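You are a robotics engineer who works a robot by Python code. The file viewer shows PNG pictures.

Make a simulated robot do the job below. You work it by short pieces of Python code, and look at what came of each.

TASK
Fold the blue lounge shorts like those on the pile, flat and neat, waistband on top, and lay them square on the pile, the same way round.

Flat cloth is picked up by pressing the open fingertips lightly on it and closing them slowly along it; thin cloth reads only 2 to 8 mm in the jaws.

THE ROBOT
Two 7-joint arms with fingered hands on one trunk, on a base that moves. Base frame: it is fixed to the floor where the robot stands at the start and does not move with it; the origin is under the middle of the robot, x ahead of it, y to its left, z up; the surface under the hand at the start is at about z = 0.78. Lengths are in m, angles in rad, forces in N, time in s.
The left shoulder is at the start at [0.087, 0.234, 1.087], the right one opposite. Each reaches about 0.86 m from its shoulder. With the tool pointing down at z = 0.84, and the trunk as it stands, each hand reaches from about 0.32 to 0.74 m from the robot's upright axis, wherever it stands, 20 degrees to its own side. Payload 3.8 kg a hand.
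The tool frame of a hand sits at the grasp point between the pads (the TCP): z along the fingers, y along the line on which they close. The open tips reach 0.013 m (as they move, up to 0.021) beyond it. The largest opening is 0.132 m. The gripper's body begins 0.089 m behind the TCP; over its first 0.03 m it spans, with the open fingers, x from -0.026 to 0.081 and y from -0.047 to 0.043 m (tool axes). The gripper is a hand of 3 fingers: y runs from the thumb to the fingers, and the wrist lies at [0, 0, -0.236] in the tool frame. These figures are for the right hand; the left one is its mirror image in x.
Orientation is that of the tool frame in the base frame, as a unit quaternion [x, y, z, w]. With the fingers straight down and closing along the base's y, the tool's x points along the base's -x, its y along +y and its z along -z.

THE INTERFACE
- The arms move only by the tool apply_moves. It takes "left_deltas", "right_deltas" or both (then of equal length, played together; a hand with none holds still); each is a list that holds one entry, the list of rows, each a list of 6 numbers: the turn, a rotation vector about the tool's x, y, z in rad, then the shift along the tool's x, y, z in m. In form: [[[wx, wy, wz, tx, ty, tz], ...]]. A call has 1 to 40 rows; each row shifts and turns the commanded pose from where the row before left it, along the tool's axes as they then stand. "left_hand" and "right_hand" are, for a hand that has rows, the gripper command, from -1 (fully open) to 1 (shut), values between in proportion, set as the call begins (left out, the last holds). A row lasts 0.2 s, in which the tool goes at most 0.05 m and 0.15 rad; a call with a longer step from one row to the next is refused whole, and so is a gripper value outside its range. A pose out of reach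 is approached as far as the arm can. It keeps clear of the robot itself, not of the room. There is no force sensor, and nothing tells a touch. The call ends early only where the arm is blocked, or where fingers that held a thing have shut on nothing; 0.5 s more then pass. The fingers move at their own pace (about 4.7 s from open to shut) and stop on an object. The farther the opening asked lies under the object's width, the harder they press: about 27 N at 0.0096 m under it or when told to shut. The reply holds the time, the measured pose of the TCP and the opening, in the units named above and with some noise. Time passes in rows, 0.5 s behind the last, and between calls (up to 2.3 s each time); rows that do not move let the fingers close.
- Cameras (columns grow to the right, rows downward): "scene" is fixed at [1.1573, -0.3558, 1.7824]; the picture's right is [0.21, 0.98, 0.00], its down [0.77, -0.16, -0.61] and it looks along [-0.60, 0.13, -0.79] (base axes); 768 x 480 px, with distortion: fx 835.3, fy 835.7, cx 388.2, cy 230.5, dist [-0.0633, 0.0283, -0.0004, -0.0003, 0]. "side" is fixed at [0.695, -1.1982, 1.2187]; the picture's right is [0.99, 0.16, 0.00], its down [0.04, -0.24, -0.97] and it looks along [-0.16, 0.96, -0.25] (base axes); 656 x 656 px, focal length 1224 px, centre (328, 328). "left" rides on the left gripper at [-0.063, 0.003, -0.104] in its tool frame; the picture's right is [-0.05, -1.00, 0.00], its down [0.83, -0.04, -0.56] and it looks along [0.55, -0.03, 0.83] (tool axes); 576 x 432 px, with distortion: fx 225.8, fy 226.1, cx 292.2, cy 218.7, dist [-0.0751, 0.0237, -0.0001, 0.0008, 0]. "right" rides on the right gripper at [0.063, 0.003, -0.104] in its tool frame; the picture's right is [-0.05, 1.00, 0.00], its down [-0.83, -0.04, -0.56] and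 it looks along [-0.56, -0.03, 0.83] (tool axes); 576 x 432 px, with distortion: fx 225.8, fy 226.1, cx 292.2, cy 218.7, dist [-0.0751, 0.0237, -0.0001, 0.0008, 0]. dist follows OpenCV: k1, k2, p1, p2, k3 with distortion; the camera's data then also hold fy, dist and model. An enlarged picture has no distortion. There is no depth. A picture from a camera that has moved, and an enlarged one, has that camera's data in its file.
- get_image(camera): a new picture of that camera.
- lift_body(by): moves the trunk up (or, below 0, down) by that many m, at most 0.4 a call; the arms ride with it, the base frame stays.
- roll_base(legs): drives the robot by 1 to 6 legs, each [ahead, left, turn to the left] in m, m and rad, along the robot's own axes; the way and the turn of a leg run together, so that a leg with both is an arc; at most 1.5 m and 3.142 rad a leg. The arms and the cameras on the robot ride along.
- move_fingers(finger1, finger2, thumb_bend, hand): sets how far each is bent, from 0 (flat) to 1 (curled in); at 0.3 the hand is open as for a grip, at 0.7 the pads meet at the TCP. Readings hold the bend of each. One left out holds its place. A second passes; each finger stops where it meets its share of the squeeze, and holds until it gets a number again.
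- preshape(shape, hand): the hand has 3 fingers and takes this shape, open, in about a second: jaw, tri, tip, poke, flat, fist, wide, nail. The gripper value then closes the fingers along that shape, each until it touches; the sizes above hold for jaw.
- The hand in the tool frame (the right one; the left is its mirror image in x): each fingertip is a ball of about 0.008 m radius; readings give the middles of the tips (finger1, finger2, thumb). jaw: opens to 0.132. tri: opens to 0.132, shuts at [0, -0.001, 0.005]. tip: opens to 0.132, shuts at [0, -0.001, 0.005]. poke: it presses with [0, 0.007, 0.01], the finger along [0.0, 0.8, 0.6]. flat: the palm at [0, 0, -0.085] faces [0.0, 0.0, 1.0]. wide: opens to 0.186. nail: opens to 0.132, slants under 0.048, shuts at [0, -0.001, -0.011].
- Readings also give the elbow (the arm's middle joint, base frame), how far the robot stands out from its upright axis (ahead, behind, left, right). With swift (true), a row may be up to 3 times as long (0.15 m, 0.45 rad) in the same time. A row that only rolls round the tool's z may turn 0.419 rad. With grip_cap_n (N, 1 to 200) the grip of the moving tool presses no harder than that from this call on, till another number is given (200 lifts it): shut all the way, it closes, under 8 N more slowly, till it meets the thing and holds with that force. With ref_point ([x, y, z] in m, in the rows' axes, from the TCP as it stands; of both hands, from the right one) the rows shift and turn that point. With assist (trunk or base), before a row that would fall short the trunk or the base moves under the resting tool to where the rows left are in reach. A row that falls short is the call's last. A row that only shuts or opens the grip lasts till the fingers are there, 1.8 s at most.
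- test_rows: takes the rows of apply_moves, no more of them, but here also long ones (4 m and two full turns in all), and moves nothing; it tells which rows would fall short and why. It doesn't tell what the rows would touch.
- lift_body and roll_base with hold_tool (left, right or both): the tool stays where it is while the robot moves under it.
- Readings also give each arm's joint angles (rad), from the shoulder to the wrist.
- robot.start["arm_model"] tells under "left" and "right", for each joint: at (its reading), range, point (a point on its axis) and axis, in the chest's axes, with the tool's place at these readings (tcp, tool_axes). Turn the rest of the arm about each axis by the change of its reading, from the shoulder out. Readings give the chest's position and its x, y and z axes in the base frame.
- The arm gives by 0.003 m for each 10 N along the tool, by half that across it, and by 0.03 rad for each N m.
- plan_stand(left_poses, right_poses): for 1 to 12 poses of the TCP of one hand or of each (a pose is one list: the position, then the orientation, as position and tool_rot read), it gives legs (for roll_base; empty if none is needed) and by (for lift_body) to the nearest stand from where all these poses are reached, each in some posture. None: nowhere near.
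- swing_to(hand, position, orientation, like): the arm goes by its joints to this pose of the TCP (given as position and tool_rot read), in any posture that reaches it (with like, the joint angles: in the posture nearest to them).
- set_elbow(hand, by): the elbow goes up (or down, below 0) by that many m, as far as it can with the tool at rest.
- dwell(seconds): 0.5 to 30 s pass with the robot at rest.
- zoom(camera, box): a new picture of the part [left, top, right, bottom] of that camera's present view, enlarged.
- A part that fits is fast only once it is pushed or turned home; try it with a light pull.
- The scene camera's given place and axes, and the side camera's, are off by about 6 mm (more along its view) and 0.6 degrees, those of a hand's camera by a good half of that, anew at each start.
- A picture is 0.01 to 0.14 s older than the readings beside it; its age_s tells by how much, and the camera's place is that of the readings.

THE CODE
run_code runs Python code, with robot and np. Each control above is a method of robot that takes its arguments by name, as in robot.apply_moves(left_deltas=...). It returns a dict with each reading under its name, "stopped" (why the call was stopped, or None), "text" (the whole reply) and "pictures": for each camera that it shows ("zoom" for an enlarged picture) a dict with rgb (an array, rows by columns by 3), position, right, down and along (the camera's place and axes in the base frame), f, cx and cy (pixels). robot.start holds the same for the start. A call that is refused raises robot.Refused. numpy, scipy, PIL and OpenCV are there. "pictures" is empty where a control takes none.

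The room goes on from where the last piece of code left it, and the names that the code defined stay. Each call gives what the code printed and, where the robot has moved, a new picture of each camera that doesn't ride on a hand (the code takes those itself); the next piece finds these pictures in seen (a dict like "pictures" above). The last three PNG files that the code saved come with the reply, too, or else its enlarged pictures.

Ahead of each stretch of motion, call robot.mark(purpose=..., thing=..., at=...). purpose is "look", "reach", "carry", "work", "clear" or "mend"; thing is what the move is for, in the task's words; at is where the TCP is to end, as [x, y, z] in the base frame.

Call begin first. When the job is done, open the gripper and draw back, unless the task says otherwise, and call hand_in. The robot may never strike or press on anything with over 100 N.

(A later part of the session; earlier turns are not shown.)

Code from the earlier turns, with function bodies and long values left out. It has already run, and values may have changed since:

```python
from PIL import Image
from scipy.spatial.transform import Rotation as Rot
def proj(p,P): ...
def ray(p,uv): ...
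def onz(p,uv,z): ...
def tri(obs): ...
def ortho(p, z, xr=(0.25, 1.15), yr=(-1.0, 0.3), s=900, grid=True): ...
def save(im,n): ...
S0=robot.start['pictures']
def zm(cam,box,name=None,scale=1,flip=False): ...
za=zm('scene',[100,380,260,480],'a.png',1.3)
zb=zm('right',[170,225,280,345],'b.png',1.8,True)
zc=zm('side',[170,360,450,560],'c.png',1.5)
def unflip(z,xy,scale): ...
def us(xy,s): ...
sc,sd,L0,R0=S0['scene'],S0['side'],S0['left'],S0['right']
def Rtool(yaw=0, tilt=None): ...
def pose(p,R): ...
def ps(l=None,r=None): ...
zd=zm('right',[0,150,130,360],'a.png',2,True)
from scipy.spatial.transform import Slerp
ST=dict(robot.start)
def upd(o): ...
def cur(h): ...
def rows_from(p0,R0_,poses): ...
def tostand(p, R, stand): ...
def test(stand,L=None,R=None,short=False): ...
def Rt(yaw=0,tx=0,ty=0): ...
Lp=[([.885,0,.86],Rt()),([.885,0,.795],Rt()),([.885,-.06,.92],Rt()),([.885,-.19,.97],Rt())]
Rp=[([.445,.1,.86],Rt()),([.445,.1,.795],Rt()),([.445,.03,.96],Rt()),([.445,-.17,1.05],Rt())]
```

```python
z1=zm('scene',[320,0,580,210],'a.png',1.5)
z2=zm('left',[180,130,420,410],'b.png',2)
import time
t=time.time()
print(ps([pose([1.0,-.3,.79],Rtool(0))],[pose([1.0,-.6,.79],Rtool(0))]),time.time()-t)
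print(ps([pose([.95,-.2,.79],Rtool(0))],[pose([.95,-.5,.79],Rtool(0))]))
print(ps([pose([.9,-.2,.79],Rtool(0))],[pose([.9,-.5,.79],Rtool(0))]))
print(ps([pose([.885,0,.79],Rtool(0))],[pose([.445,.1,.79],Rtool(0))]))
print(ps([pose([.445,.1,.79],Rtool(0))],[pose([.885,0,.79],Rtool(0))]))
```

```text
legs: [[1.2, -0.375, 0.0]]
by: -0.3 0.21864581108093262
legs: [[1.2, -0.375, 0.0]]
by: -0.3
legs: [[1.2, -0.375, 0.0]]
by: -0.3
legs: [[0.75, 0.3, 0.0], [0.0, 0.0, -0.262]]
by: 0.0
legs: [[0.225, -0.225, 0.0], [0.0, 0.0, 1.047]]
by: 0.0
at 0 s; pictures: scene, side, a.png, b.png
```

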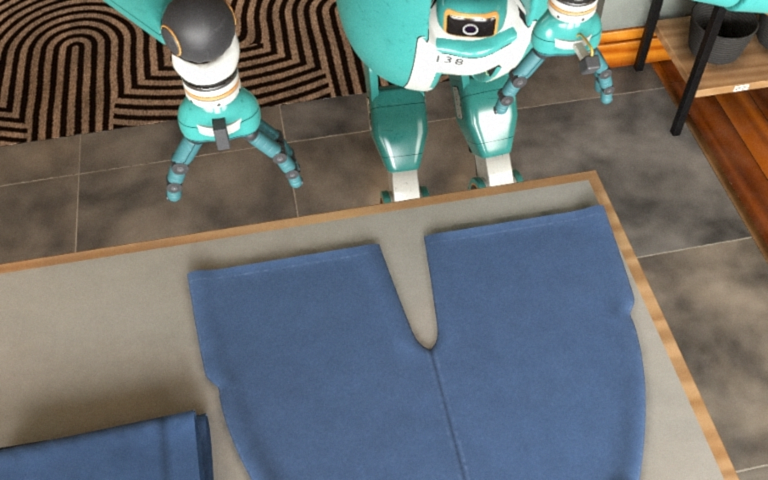

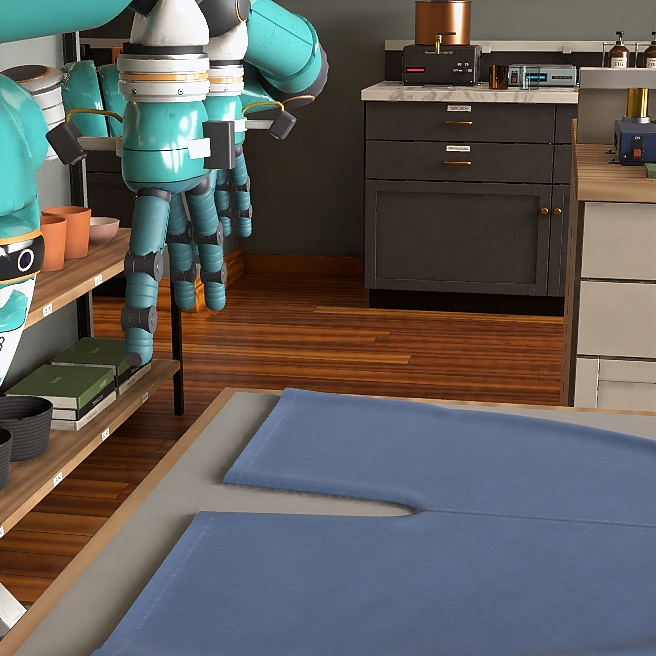

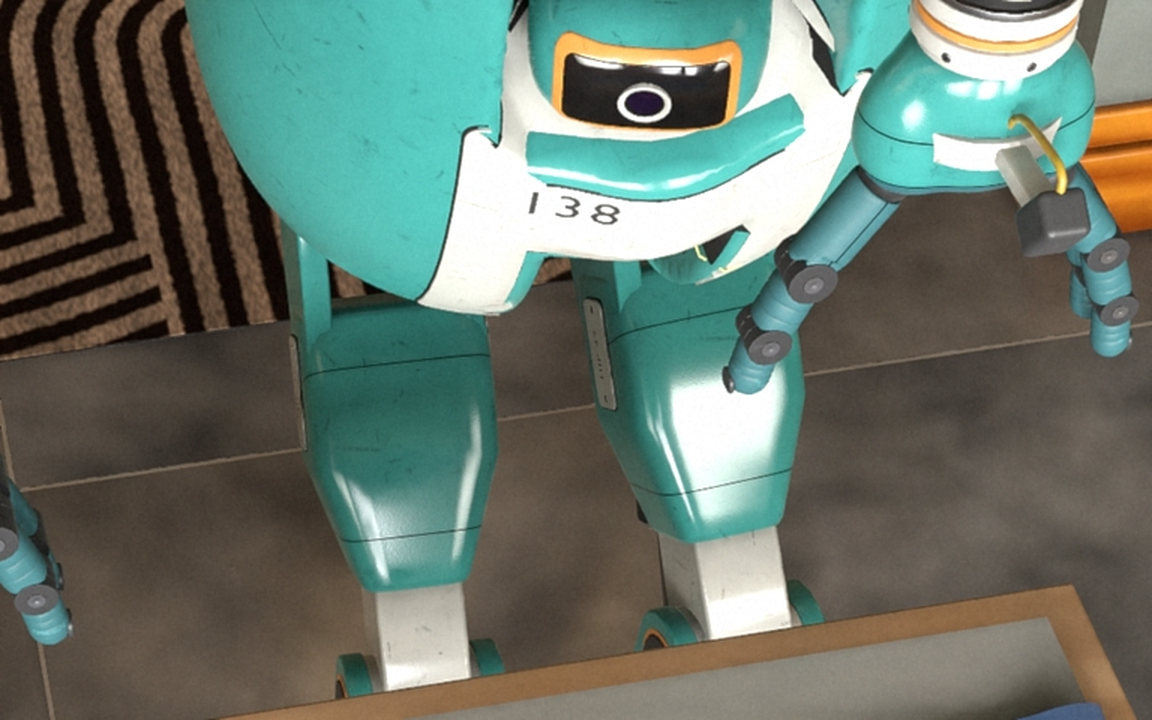

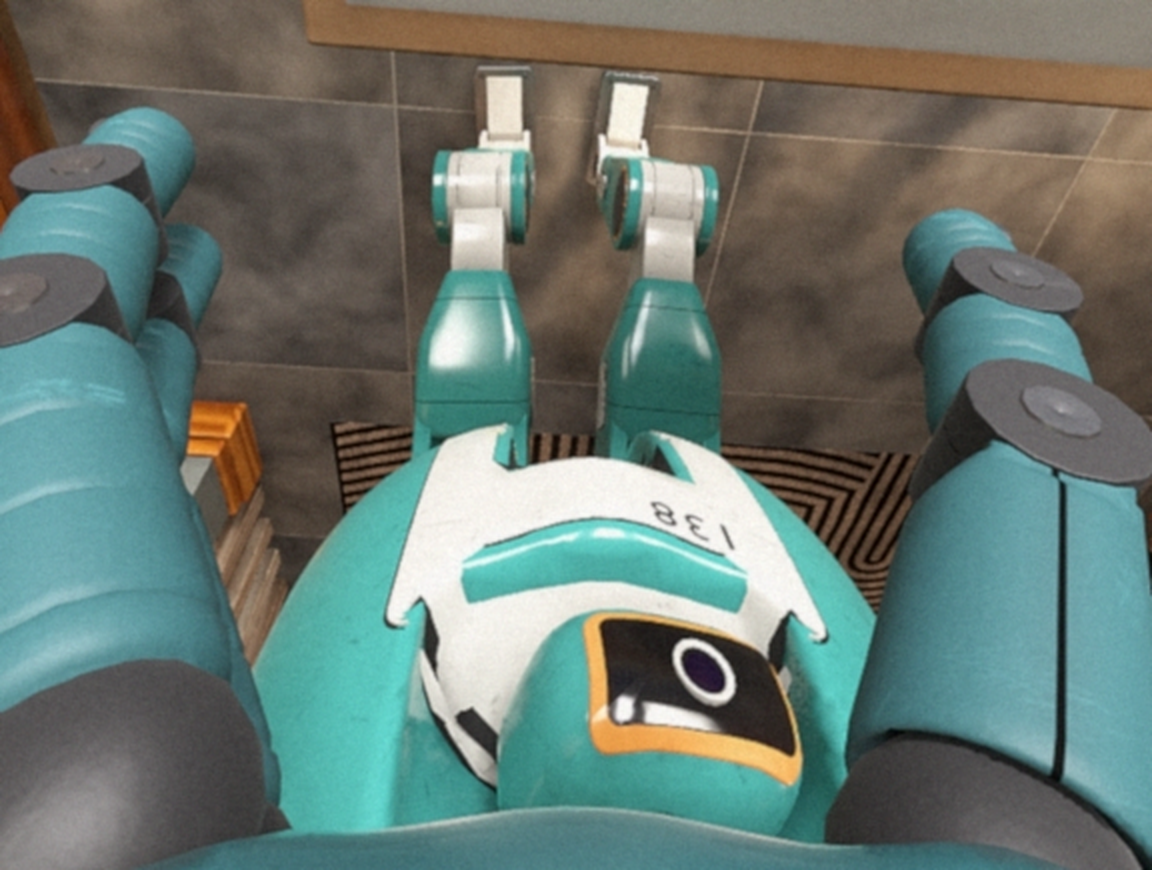

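```python
print('shell corner R',tri([(z1,us((418,301),1.5)),(z2,us((718,454),2))]))
print('shell corner R2',tri([(z1,us((497,316),1.5)),(z2,us((655,431),2))]))
print('plate low',tri([(z1,us((625,260),1.5)),(z2,us((590,458),2))]))
print('thigh end',tri([(z1,us((418,588),1.5)),(z2,us((668,280),2))]))
def short(t): return ' | '.join(l[:230] for l in t.split('\n') if 'fingertips' not in l)
Lp=[([.885,0,.86],Rt()),([.885,0,.795],Rt()),([.885,-.04,.91],Rt(0,0,-10))]
Rp=[([.445,.1,.86],Rt()),([.445,.1,.795],Rt()),([.445,-.0,1.02],Rt())]
for st in [(0.18,0.25,-50),(0.19,0.22,-45),(0.2,0.2,-40),(0.2,0.25,-45)]:
    print('Lfar',st,short(test(st,Lp,Rp)))
for st in [(0.19,-0.05,20),(0.2,-0.1,25),(0.2,-0.12,30),(0.2,-0.15,35)]:
    print('Rfar',st,short(test(st,Rp,Lp)))
```

```text
shell corner R (array([ 0.0695, -0.0957,  0.7595]), [0.0015573725898940947, 0.0015573725898940635])
shell corner R2 (array([ 0.0709, -0.0527,  0.7412]), [0.001112883936141475, 0.0011128839361415047])
plate low (array([0.1126, 0.0017, 0.8059]), [0.00043954380801748157, 0.0004395438080174753])
thigh end (array([ 0.0672, -0.093 ,  0.5321]), [0.0029738998862920063, 0.0029738998862920895])
Lfar (0.18, 0.25, -50) every row is in reach
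Lfar (0.19, 0.22, -45) every row is in reach
Lfar (0.2, 0.2, -40) right hand would fall short: row 1, 2, 3 (row 1: the arm would meet the robot's body; short by 0.032 m and 0.035 rad; the last pose is in reach with the trunk moved by -0.05 m; with assist the robot looks for a place from which th
Lfar (0.2, 0.25, -45) every row is in reach
Rfar (0.19, -0.05, 20) every row is in reach
Rfar (0.2, -0.1, 25) every row is in reach
Rfar (0.2, -0.12, 30) every row is in reach
Rfar (0.2, -0.15, 35) every row is in reach
at 0 s; pictures: scene, side
```

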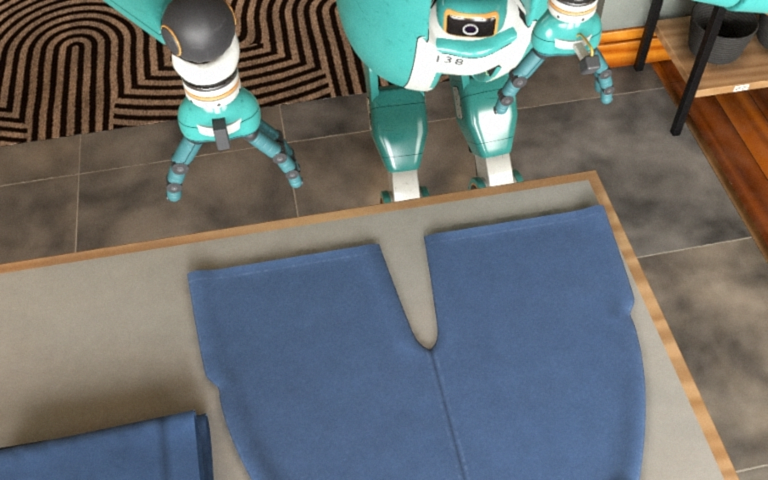

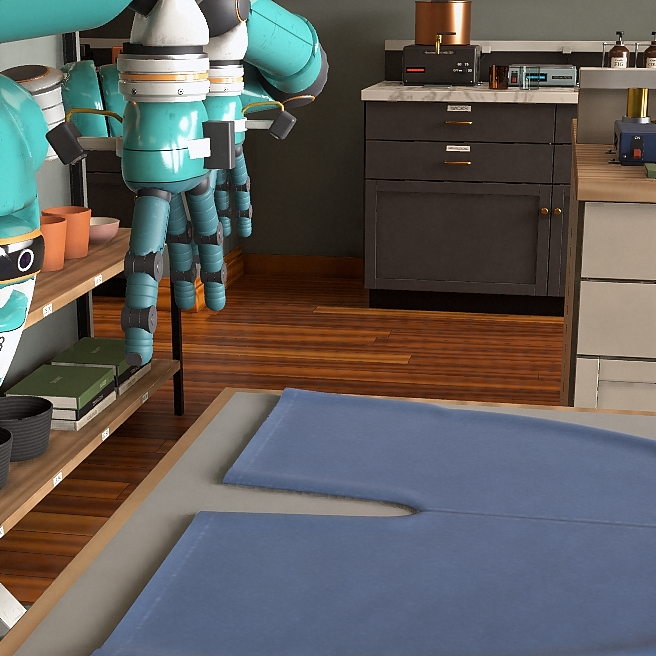

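```python
def se2(st): 
    c,s=np.cos(np.radians(st[2])),np.sin(np.radians(st[2])); return np.array([[c,-s,st[0]],[s,c,st[1]],[0,0,1]])
def rel(P,frm,to):
    # poses given in the world with robot at 'frm' -> the same arm poses with robot at 'to'
    T=se2(to)@np.linalg.inv(se2(frm)); A=Rot.from_euler('z',to[2]-frm[2],degrees=True)
    return [([*(T@[p[0],p[1],1])[:2],p[2]],A*Q) for p,Q in P]
def fit_ride(a0,b0,a1,b1,S):
    a0,b0,a1,b1=[np.array(v[:2]) for v in(a0,b0,a1,b1)]
    d0,d1=b0-a0,b1-a1; th=np.arctan2(d1[1],d1[0])-np.arctan2(d0[1],d0[0])
    Rm=np.array([[np.cos(th),-np.sin(th)],[np.sin(th),np.cos(th)]])
    q=Rm@(np.array(S[:2])-(a0+b0)/2)+(a1+b1)/2
    return (q[0],q[1],S[2]+np.degrees(th))
for S1 in [(0.19,-0.14,27),(0.19,-0.17,32),(0.19,-0.2,38),(0.2,-0.17,30)]:
    L1=[([.445,.1,.86],Rt()),([.445,.1,.795],Rt()),([.445,.06,.915],Rt(-8))]
    R1=[([.885,0,.86],Rt()),([.885,0,.795],Rt()),([.885,-.02,.875],Rt(-8))]
    S2=fit_ride(L1[-1][0],R1[-1][0],[.445,-.355],[.885,-.30],S1)
    L3=[([.445,-.475,.805],Rt()),([.445,-.52,.805],Rt()),([.445,-.5,.9],Rt()),([.625,-.22,.88],Rt(90)),([.625,-.22,.8],Rt(90))]
    R3=[([.885,-.38,.805],Rt()),([.885,-.43,.805],Rt()),([.885,-.43,.9],Rt()),([.625,-.44,.88],Rt(90)),([.625,-.44,.8],Rt(90))]
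    print(S1,np.round(S2,3),short(test(S1,L1+rel(L3,S2,S1),R1+rel(R3,S2,S1))))
```

```text
(0.19, -0.14, 27) [ 0.26  -0.622 44.43 ] left hand would fall short: row 5, 6 (row 5: the arm would meet the robot's body; short by 0.024 m and 0.0 rad; another posture of the arm reaches the last pose; with assist the robot looks for a place from which the rows are in r
(0.19, -0.17, 32) [ 0.269 -0.651 49.43 ] left hand would fall short: row 5 (row 5: the arm would meet the robot's body; short by 0.006 m and 0.0 rad; another posture of the arm reaches the last pose; with assist the robot looks for a place from which the rows are in reac
(0.19, -0.2, 38) [ 0.278 -0.68  55.43 ] every row is in reach
(0.2, -0.17, 30) [ 0.278 -0.648 47.43 ] left hand would fall short: row 5, 6 (row 5: the arm would meet the robot's body; short by 0.028 m and 0.0 rad; another posture of the arm reaches the last pose; with assist the robot looks for a place from which the rows are in r
at 0 s; pictures: scene, side
```

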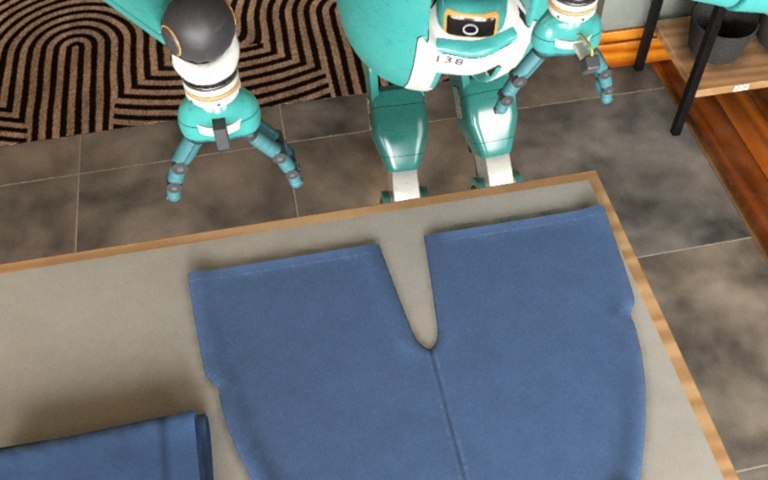

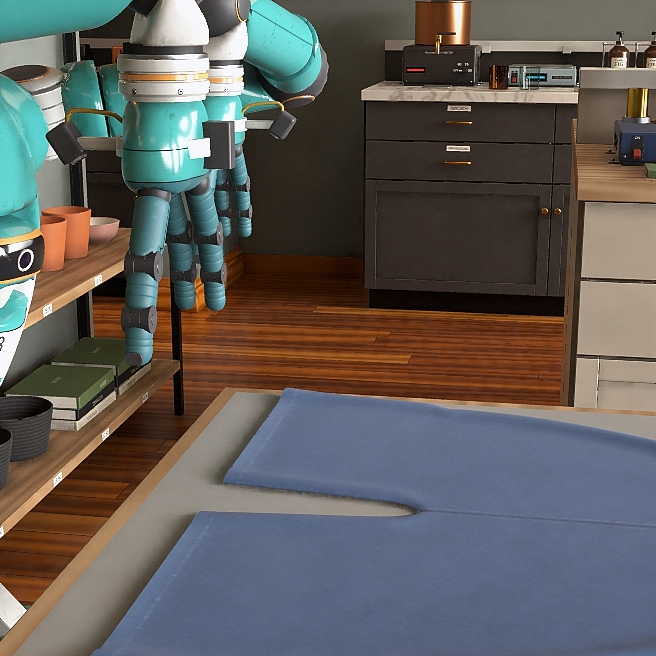

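```python
for S1 in [(0.18,-0.17,35),(0.18,-0.19,38),(0.185,-0.2,40),(0.17,-0.18,40)]:
    L1=[([.445,.1,.86],Rt()),([.445,.1,.795],Rt()),([.453,.02,.94],Rt(-5))]
    R1=[([.885,0,.86],Rt()),([.885,0,.795],Rt()),([.892,-.025,.875],Rt(-5))]
    S2=fit_ride(L1[-1][0],R1[-1][0],[.437,-.34],[.877,-.308],S1)
    L3=[([.445,-.475,.805],Rt()),([.445,-.52,.805],Rt()),([.445,-.5,.9],Rt()),([.625,-.22,.88],Rt(90)),([.625,-.22,.8],Rt(90))]
    R3=[([.885,-.38,.805],Rt()),([.885,-.43,.805],Rt()),([.885,-.43,.9],Rt()),([.625,-.44,.88],Rt(90)),([.625,-.44,.8],Rt(90))]
    print(S1,np.round(S2,3),short(test(S1,L1+rel(L3,S2,S1),R1+rel(R3,S2,S1))))
print(ps([pose([.68,-.5,1.1],Rtool(180)),pose([.68,-.79,.82],Rtool(180))],[pose([.9,-.5,1.1],Rtool(180)),pose([.9,-.79,.82],Rtool(180))]))
print(ps([pose([.445,-.52,.8],Rtool(0))],[pose([.885,-.31,.87],Rtool(0))]))
```

```text
(0.18, -0.17, 35) [ 0.201 -0.575 45.012] every row is in reach
(0.18, -0.19, 38) [ 0.205 -0.594 48.012] every row is in reach
(0.185, -0.2, 40) [ 0.211 -0.603 50.012] every row is in reach
(0.17, -0.18, 40) [ 0.193 -0.586 50.012] every row is in reach
legs: None
by: None
legs: [[0.225, -0.45, 0.0], [0.0, 0.0, 0.524]]
by: 0.0
at 0 s; pictures: scene, side
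```

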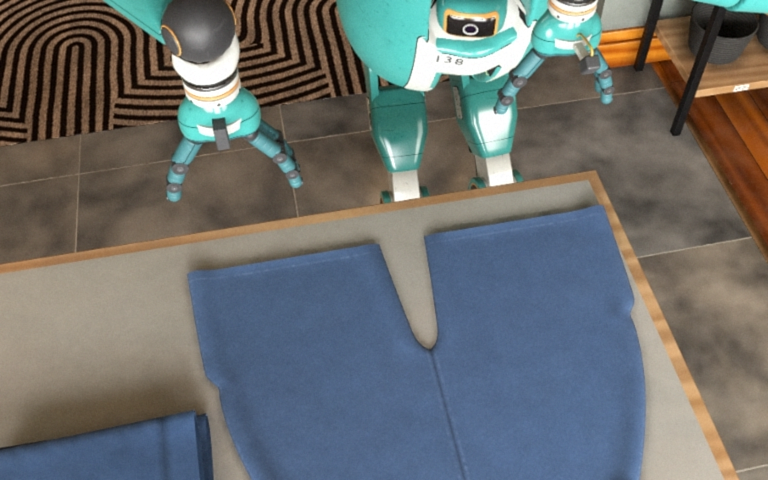

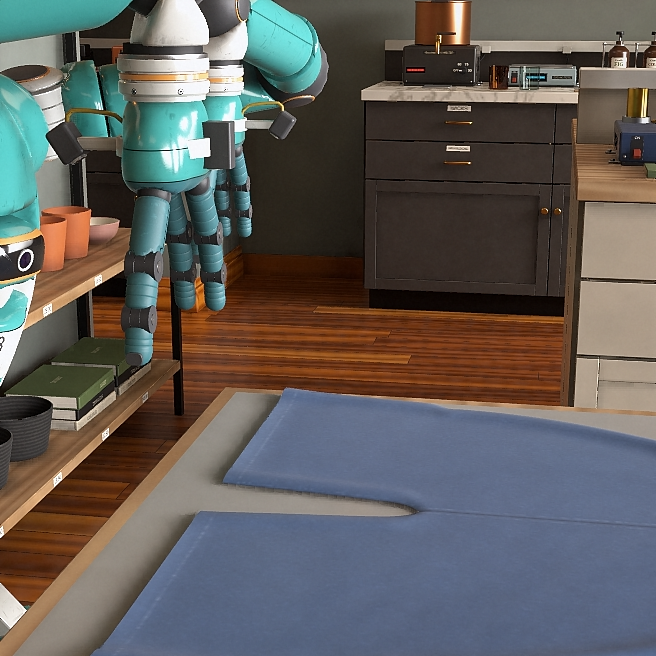

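```python
def leg_to(S):
    x,y,th=ST['robot x, y, heading']
    d=np.array([S[0]-x,S[1]-y]); dth=np.radians(S[2])-th
    a=-(th+dth/2); Rm=np.array([[np.cos(a),-np.sin(a)],[np.sin(a),np.cos(a)]])
    k=1 if abs(dth)<1e-6 else (dth/2)/np.sin(dth/2)
    v=Rm@d*k
    return [float(v[0]),float(v[1]),float(dth)]
def show(o,keys=('left_position','right_position','left_gripper_width','right_gripper_width','robot x, y, heading','stopped')):
    print({k:o.get(k) for k in keys})
LOG=[]
def snap(cams=('left','right','scene','side')):
    P={}
    for c in cams:
        o=upd(robot.get_image(camera=c)); P[c]=o['pictures'][c]
    LOG.append((dict(ST),P)); return P
def big(p,name,s=2,flip=False):
    im=p['rgb'][::-1,::-1] if flip else p['rgb']
    im=Image.fromarray(np.ascontiguousarray(im)); im.resize((int(im.width*s),int(im.height*s)),Image.LANCZOS).save(name)
robot.mark(purpose='reach',thing='left edge of the blue lounge shorts',at=[0.445,0.10,0.795])
lg=leg_to((0.18,-0.17,35));print(lg)
o=upd(robot.roll_base(legs=[lg]));print(o['text'])
P1=snap()
big(P1['left'],'a.png');big(P1['right'],'b.png',flip=True)
save(ortho(P1['right'],0.787),'c.png')
```

```text
[0.1256666602969467, -0.22156268960252312, 0.6128652381980153]
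time_s: 2.8
left_position: [0.4633, 0.0827, 0.9839]
left_tool_rot: [-0.305, 0.952, 0.0, 0.004]
left_gripper_width: 0.1319
left_shape: jaw
left_bend: [0.3, 0.3, 0.3]
left_fingertips: [[-0.0126, 0.0739, 0.0049], [0.012, 0.074, 0.0049], [0.0001, -0.0753, 0.004]]
left_joint angles: [2.059, 0.841, -0.998, 2.068, -1.278, 1.798, 0.168]
left_elbow: [0.3101, 0.3291, 1.1448]
right_position: [0.7912, -0.2341, 1.0099]
right_tool_rot: [-0.304, 0.953, -0.004, 0.001]
right_gripper_width: 0.1319
right_shape: jaw
right_bend: [0.3, 0.3, 0.3]
right_fingertips: [[0.0125, 0.0737, 0.005], [-0.0118, 0.0736, 0.0051], [-0.0006, -0.0751, 0.004]]
right_joint angles: [2.293, 1.778, -1.557, 1.787, -1.241, 1.731, 2.082]
right_elbow: [0.64, -0.485, 1.1909]
trunk travel left (down, up): [-0.379, 0.102]
robot x, y, heading: [0.1858, -0.1642, 0.622]
stands out: [0.5, 0.28, 0.39, 0.6]
chest position: [0.2166, -0.1424, 1.0788]
chest axes: [[0.7278, 0.5232, -0.4434], [-0.5836, 0.8121, 0.0003], [0.3602, 0.2586, 0.8963]]
at 3 s; pictures: scene, side, a.png, b.png, c.png
```

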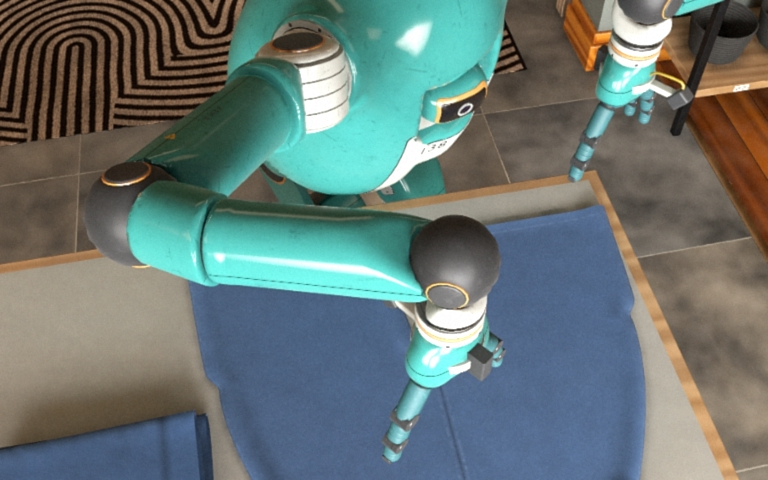

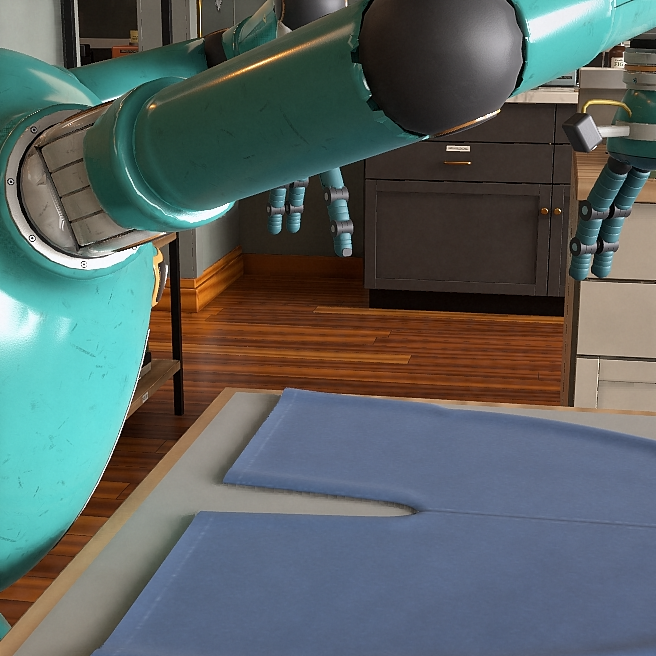

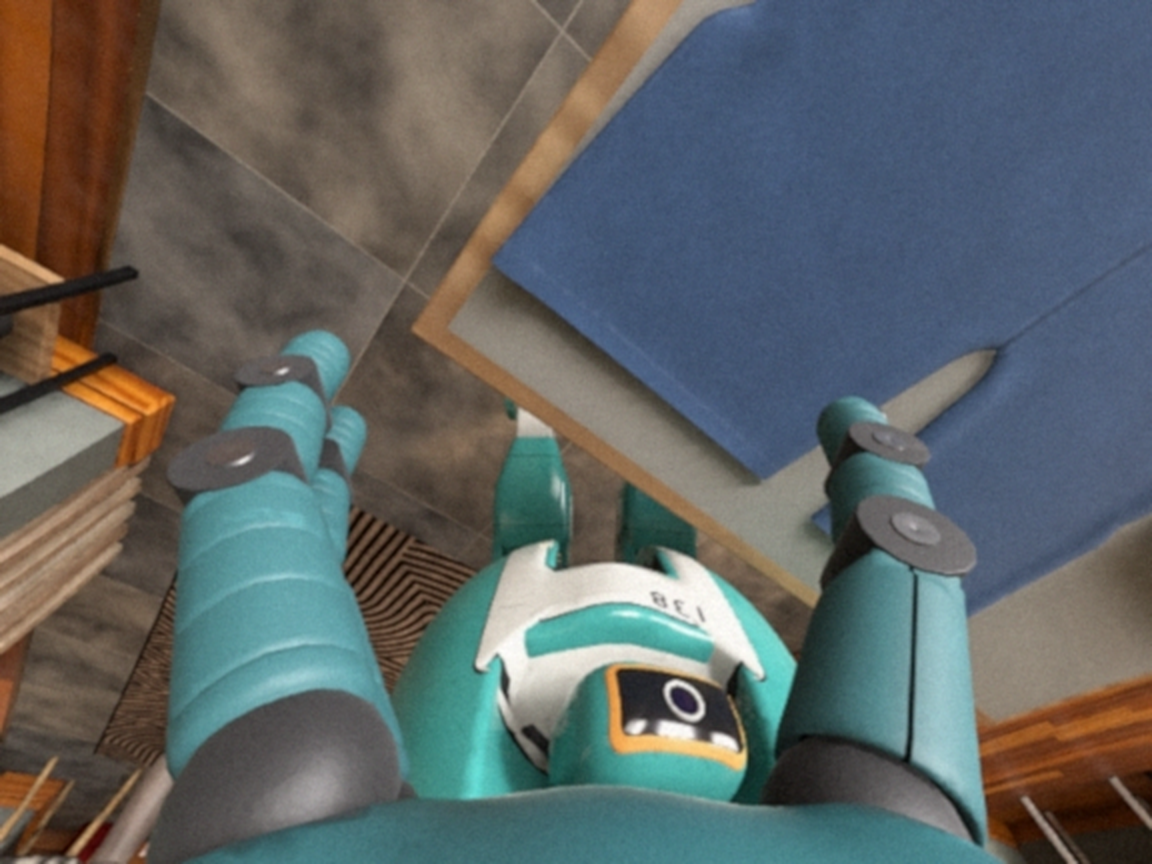

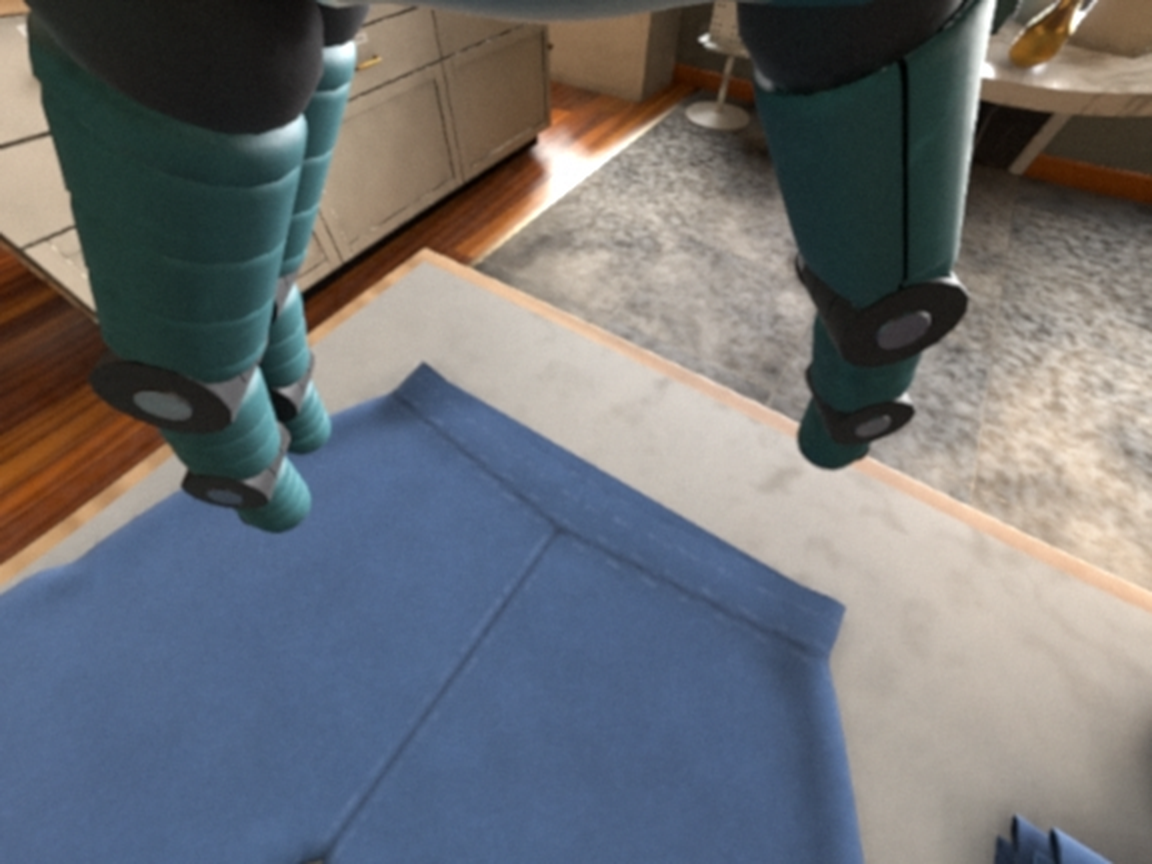

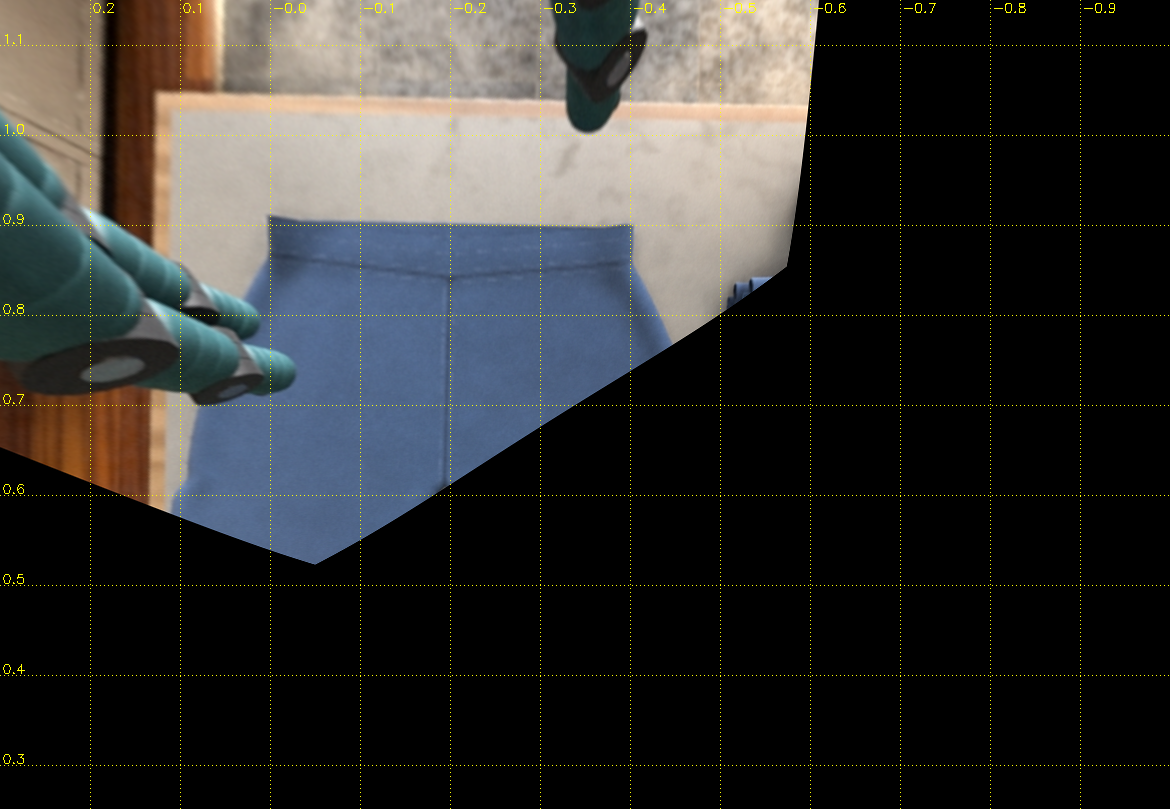

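```python
za=zm('right',[320,210,420,285],'a.png',1.6,True)
zb=zm('right',[0,0,200,150],'b.png',1.6,True)
zc=zm('left',[190,100,310,190],'c.png',1.6)
L1p,R1p=P1['left'],P1['right']
uf=lambda p,xy: unflip(p,xy,2)
print('L table corner',tri([(L0,us((423,287),2)),(L1p,us((411,330),2))]))
print('L hem outer',tri([(L0,us((436,155),2)),(L1p,us((491,264),2))]))
print('L hem inner',tri([(L0,us((904,200),2)),(L1p,us((763,481),2))]),tri([(R0,us((973,182),2)),(L1p,us((763,481),2))]))
print('crotch',tri([(R1p,uf(R1p,(322,860))),(L1p,us((1000,348),2))]))
print('wb right corner',tri([(R0,us((616,637),2)),(R1p,uf(R1p,(846,607)))]))
print('wb seam',tri([(R0,us((789,596),2)),(R1p,uf(R1p,(559,529)))]))
for z in (0.78,0.79,0.80):
    print(z,'wbL',onz(R1p,uf(R1p,(423,362)),z),'wbR',onz(R1p,uf(R1p,(846,607)),z),'hemL',onz(L1p,us((491,264),2),z),onz(L0,us((436,155),2),z),'hemR',onz(R0,us((433,197),2),z))
```

```text
L table corner (array([0.3467, 0.1486, 0.7744]), [0.0006284781416088877, 0.0006284781416088781])
L hem outer (array([0.4268, 0.1264, 0.7904]), [0.0012536886068587483, 0.0012536886068587481])
L hem inner (array([ 0.4183, -0.1563,  0.7843]), [0.002211657917324962, 0.0022116579173248876]) (array([ 0.4193, -0.154 ,  0.7847]), [0.0019644754739719162, 0.0019644754739718178])
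crotch (array([ 0.6102, -0.1941,  0.7875]), [8.911208104460588e-05, 8.91120810447228e-05])
wb right corner (array([ 0.8951, -0.3995,  0.7967]), [0.0001695529137127146, 0.000169552913712657])
wb seam (array([ 0.8402, -0.1983,  0.7875]), [0.001128354811459459, 0.0011283548114595407])
0.78 wbL [0.914  0.0076 0.78  ] wbR [ 0.9035 -0.4067  0.78  ] hemL [0.4229 0.1275 0.78  ] [0.4275 0.1283 0.78  ] hemR [ 0.4136 -0.5119  0.78  ]
0.79 wbL [ 0.9088 -0.0006  0.79  ] wbR [ 0.8985 -0.4025  0.79  ] hemL [0.4258 0.1273 0.79  ] [0.4277 0.1255 0.79  ] hemR [ 0.4129 -0.5087  0.79  ]
0.8 wbL [ 0.9035 -0.0088  0.8   ] wbR [ 0.8936 -0.3983  0.8   ] hemL [0.4287 0.1271 0.8   ] [0.4279 0.1227 0.8   ] hemR [ 0.4122 -0.5055  0.8   ]
at 3 s; pictures: a.png, b.png, c.png
```

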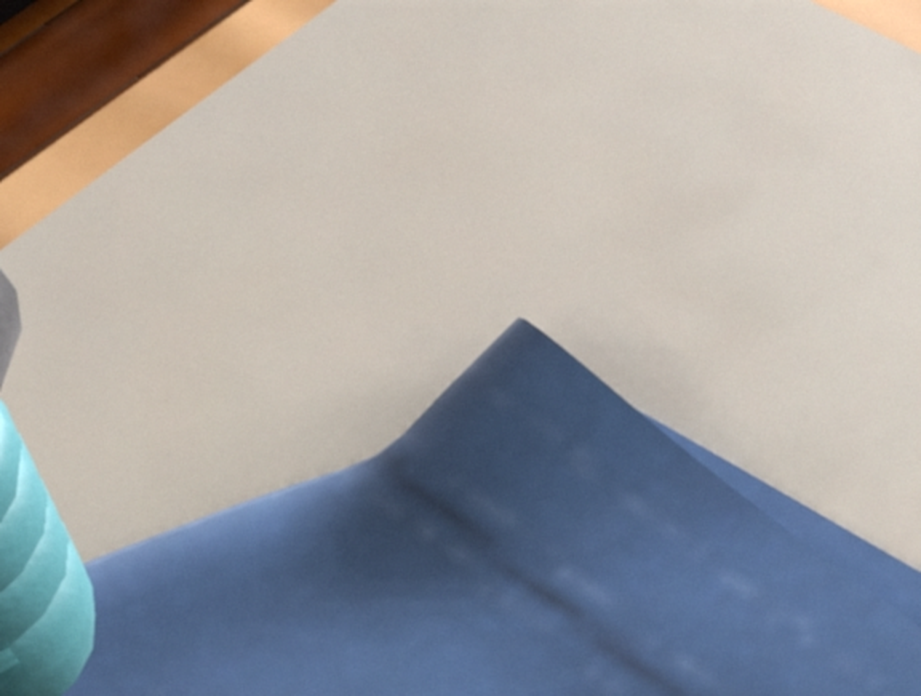

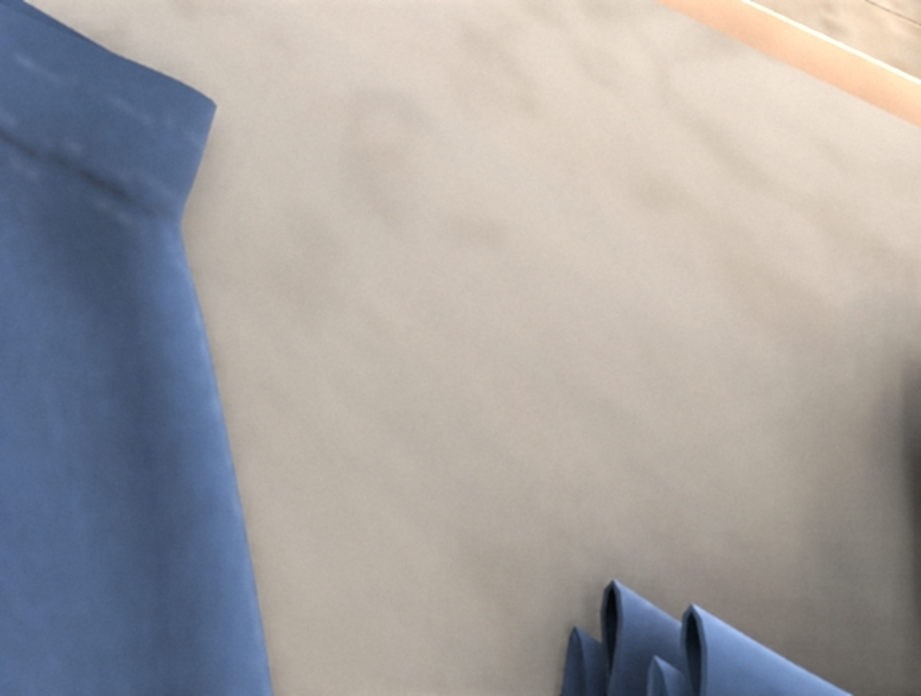

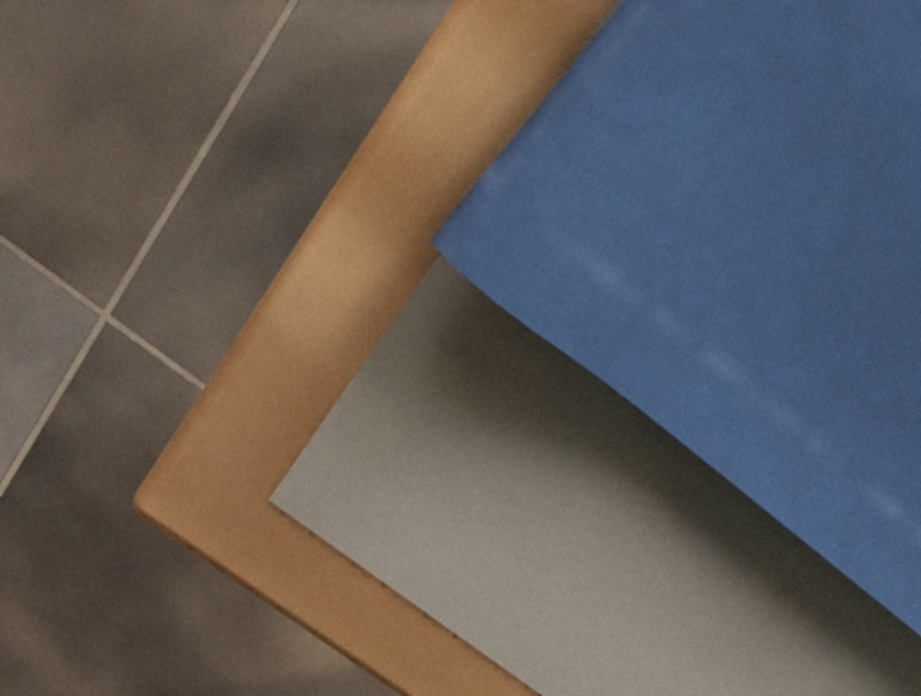

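```python
CMD={h:cur(h) for h in('left','right')}
def sync(hs=('left','right')):
    for h in hs: CMD[h]=cur(h)
def gw(w): return float(np.clip(1-2*w/0.132,-1,1))
def interp(start,way,n,ease=True):
    P=np.array([start[0]]+[np.array(w[0],float) for w in way]); Q=Rot.concatenate([start[1]]+[w[1] for w in way])
    seg=[max(np.linalg.norm(P[i+1]-P[i]),0.25*(Q[i].inv()*Q[i+1]).magnitude(),1e-6) for i in range(len(way))]
    s=np.r_[0,np.cumsum(seg)]; s/=s[-1]
    t=np.arange(1,n+1)/n
    if ease: t=0.5*t+0.5*(0.5-0.5*np.cos(np.pi*t))
    t=np.clip(t,0,1)
    pp=np.stack([np.interp(t,s,P[:,k]) for k in range(3)],1); qq=Slerp(s,Q)(t)
    return [(pp[i],qq[i]) for i in range(n)]
def play(L=None,R=None,gl=None,gr=None,dry=False,**kw):
    a=dict(kw)
    for h,P,g in(('left',L,gl),('right',R,gr)):
        if P is not None:
            a[h+'_deltas']=[rows_from(*CMD[h],P)]
            if g is not None and not dry: a[h+'_hand']=g
    if dry:
        a={k:v for k,v in a.items() if k.endswith('_deltas')}
        t=robot.test_rows(**a)['text']; print(short(t)); return 'every row is in reach' in t
    o=upd(robot.apply_moves(**a))
    for h,P in(('left',L),('right',R)):
        if P is not None: CMD[h]=(np.array(P[-1][0],float),P[-1][1])
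    if o['stopped']: print('STOPPED',o['stopped']); print(o['text'])
    for h in('left','right'):
        p,Q=cur(h); print(h,p,'err',(p-CMD[h][0])*1000,'rot',np.degrees((Q*CMD[h][1].inv()).as_rotvec()).round(1),'w',ST[h+'_gripper_width'],ST[h+'_fingertips'])
    return o
def move(L=None,R=None,n=10,ease=True,**kw):
    return play(interp(CMD['left'],L,n,ease) if L else None,interp(CMD['right'],R,n,ease) if R else None,**kw)
def tips(h):
    p,Q=cur(h); return p+Q.apply(np.array(ST[h+'_fingertips']))
QL=Rt(-6,-8); QR=Rt(-1,-8)
Lw=[([.455,.116,.85],QL)]; Rw=[([.882,-.013,.85],QR)]
ok=move(Lw+[([.455,.116,.795],QL)],Rw+[([.882,-.013,.795],QR)],n=16,dry=True)
if ok:
    robot.mark(purpose='reach',thing='left hem corner and left waistband corner of the shorts',at=[0.455,0.116,0.795])
    o=move(Lw,Rw,n=15,gl=gw(0.036),gr=gw(0.036))
    P2=snap(); big(P2['left'],'a.png');big(P2['right'],'b.png',flip=True)
    print(o['text'])
```

```text
every row is in reach
left [0.4547 0.1163 0.8499] err [-0.3  0.3 -0.1] rot [-0.2  0.1  0.2] w 0.0371 [[-0.0115, 0.0251, 0.0056], [0.0117, 0.0258, 0.0048], [-0.0004, -0.0271, 0.0041]]
right [ 0.8816 -0.0129  0.8497] err [-0.4  0.1 -0.3] rot [-0.3 -0.   0.1] w 0.0367 [[0.0119, 0.0264, 0.0054], [-0.0114, 0.0258, 0.0054], [-0.0001, -0.0272, 0.0039]]
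time_s: 6.3
left_position: [0.4547, 0.1163, 0.8499]
left_tool_rot: [0.05, 0.996, -0.071, 0.003]
left_gripper_width: 0.0371
left_shape: jaw
left_bend: [0.6, 0.6, 0.59]
left_fingertips: [[-0.0115, 0.0251, 0.0056], [0.0117, 0.0258, 0.0048], [-0.0004, -0.0271, 0.0041]]
left_joint angles: [1.717, 0.976, -1.098, 2.152, -1.518, 1.55, -0.744]
left_elbow: [0.253, 0.3682, 1.058]
right_position: [0.8816, -0.0129, 0.8497]
right_tool_rot: [0.008, 0.997, -0.072, 0.001]
right_gripper_width: 0.0367
right_shape: jaw
right_bend: [0.59, 0.59, 0.59]
right_fingertips: [[0.0119, 0.0264, 0.0054], [-0.0114, 0.0258, 0.0054], [-0.0001, -0.0272, 0.0039]]
right_joint angles: [2.039, 0.871, -1.679, 0.855, -1.319, 1.532, 2.601]
right_elbow: [0.6999, -0.214, 1.1221]
left joints allow a turn about the tool's z of: [2.269, -3.665]
right joints allow a turn about the tool's z of: [0.349, -5.585]
trunk travel left (down, up): [-0.379, 0.102]
robot x, y, heading: [0.186, -0.1643, 0.622]
stands out: [0.72, 0.28, 0.46, 0.41]
chest position: [0.2164, -0.1423, 1.0793]
chest axes: [[0.7281, 0.5234, -0.4426], [-0.5837, 0.8119, -0.0001], [0.3593, 0.2584, 0.8967]]
at 6 s; pictures: scene, side, a.png, b.png
```

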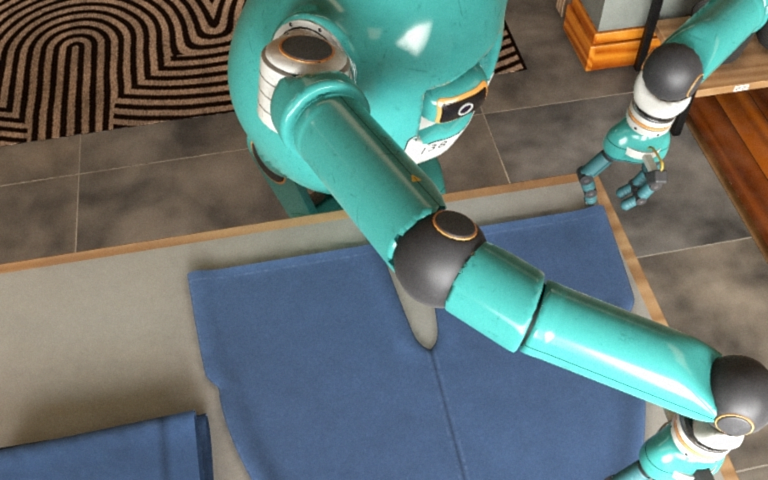

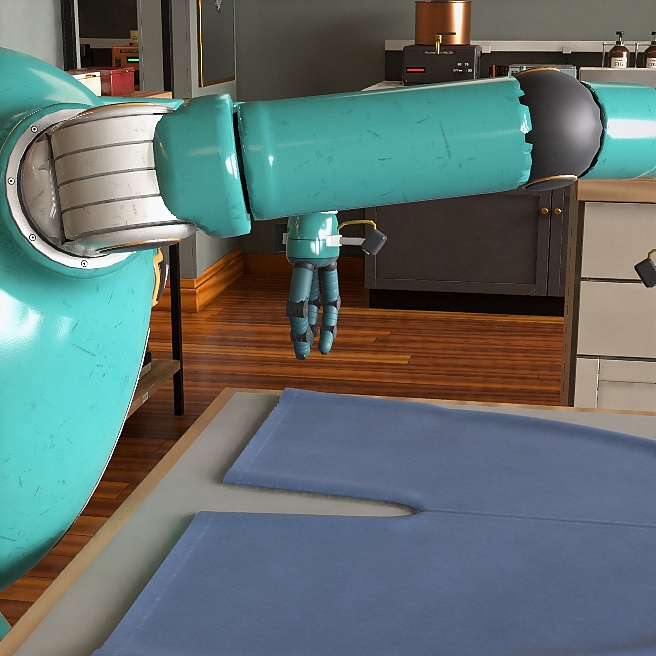

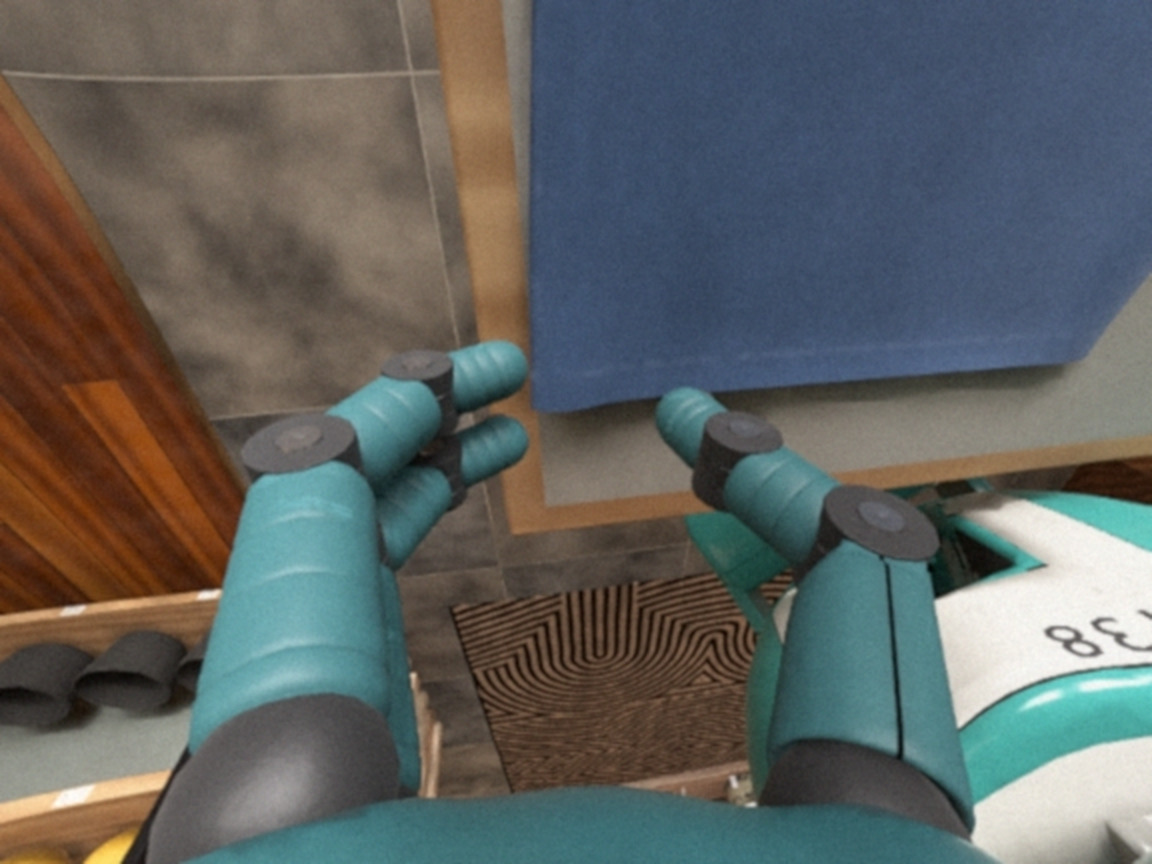

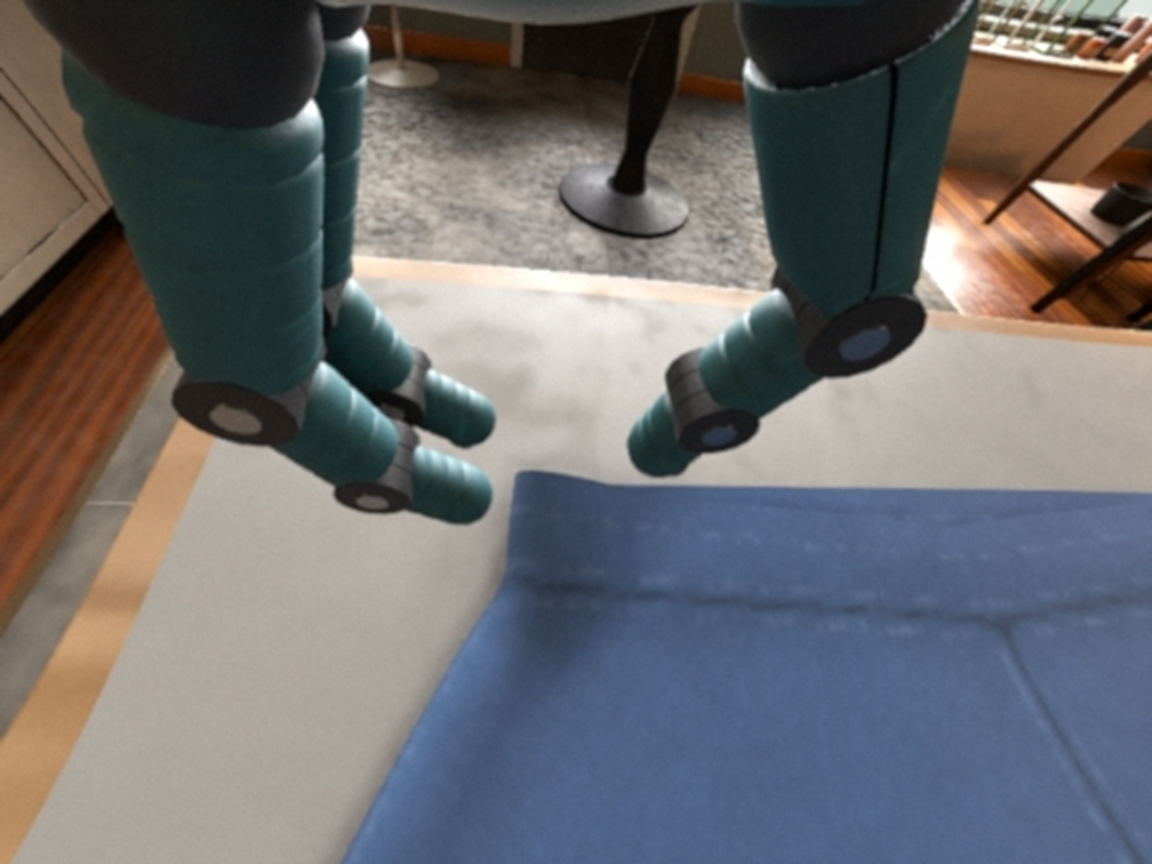

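```python
L2p,R2p=P2['left'],P2['right']
za=zm('left',[220,160,380,280],'a.png',1.8)
zb=zm('right',[240,120,380,225],'b.png',1.8,True)
print('L table corner',tri([(L0,us((423,287),2)),(L1p,us((411,330),2)),(L2p,us((512,534),2))]))
print('L inner corner',tri([(L0,us((449,261),2)),(L1p,us((448,329),2)),(L2p,us((546,506),2))]))
print('L hem outer',tri([(L0,us((436,155),2)),(L1p,us((491,264),2)),(L2p,us((533,409),2))]))
print('wb left',tri([(R1p,uf(R1p,(423,362))),(R2p,uf(R2p,(516,472)))]))
print('wb seam',tri([(R0,us((789,596),2)),(R1p,uf(R1p,(559,529))),(R2p,uf(R2p,(1003,625)))]))
print('wb seam left end',tri([(R1p,uf(R1p,(394,392))),(R2p,uf(R2p,(505,578)))]))
print(tips('left'),proj(L2p,tips('left'))*2);print(tips('right'),np.array([1151,863])-proj(R2p,tips('right'))*2)
print(proj(P2['side'],tips('left')),proj(P2['scene'],tips('left')))
```

```text
L table corner (array([0.3484, 0.1481, 0.7799]), [0.0017673750136220968, 0.0007871830723597478, 0.00162267640694857])
L inner corner (array([0.3664, 0.1279, 0.7818]), [0.001746841660960913, 0.0005964299369564677, 0.0021467210449181225])
L hem outer (array([0.4264, 0.1276, 0.7898]), [0.0022732549053134732, 0.000746560857233713, 0.002245359189138101])
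wb left (array([ 0.9061, -0.0029,  0.7922]), [0.0013183214305771968, 0.0013183214305770023])
wb seam (array([ 0.8372, -0.1994,  0.7904]), [0.0010861574895685018, 0.002415632896446713, 0.0015839698333070646])
wb seam left end (array([0.867 , 0.0008, 0.7852]), [0.002101761425194806, 0.002101761425195153])
[[0.4686 0.1391 0.841 ]
 [0.4456 0.1422 0.8414]
 [0.4524 0.089  0.8497]] [[488.0145 367.3271]
 [490.3833 441.4227]
 [678.1911 414.7877]]
[[ 0.8701  0.0126  0.8405]
 [ 0.8934  0.0117  0.8407]
 [ 0.8813 -0.0404  0.8497]] [[468.2265 500.9512]
 [475.5515 427.0789]
 [663.6345 449.6315]]
[[324.4211 355.8265]
 [305.2267 353.9133]
 [302.4645 359.565 ]] [[620.5573 204.4943]
 [616.793  192.2754]
 [585.6895 197.7657]]
at 6 s; pictures: a.png, b.png
```

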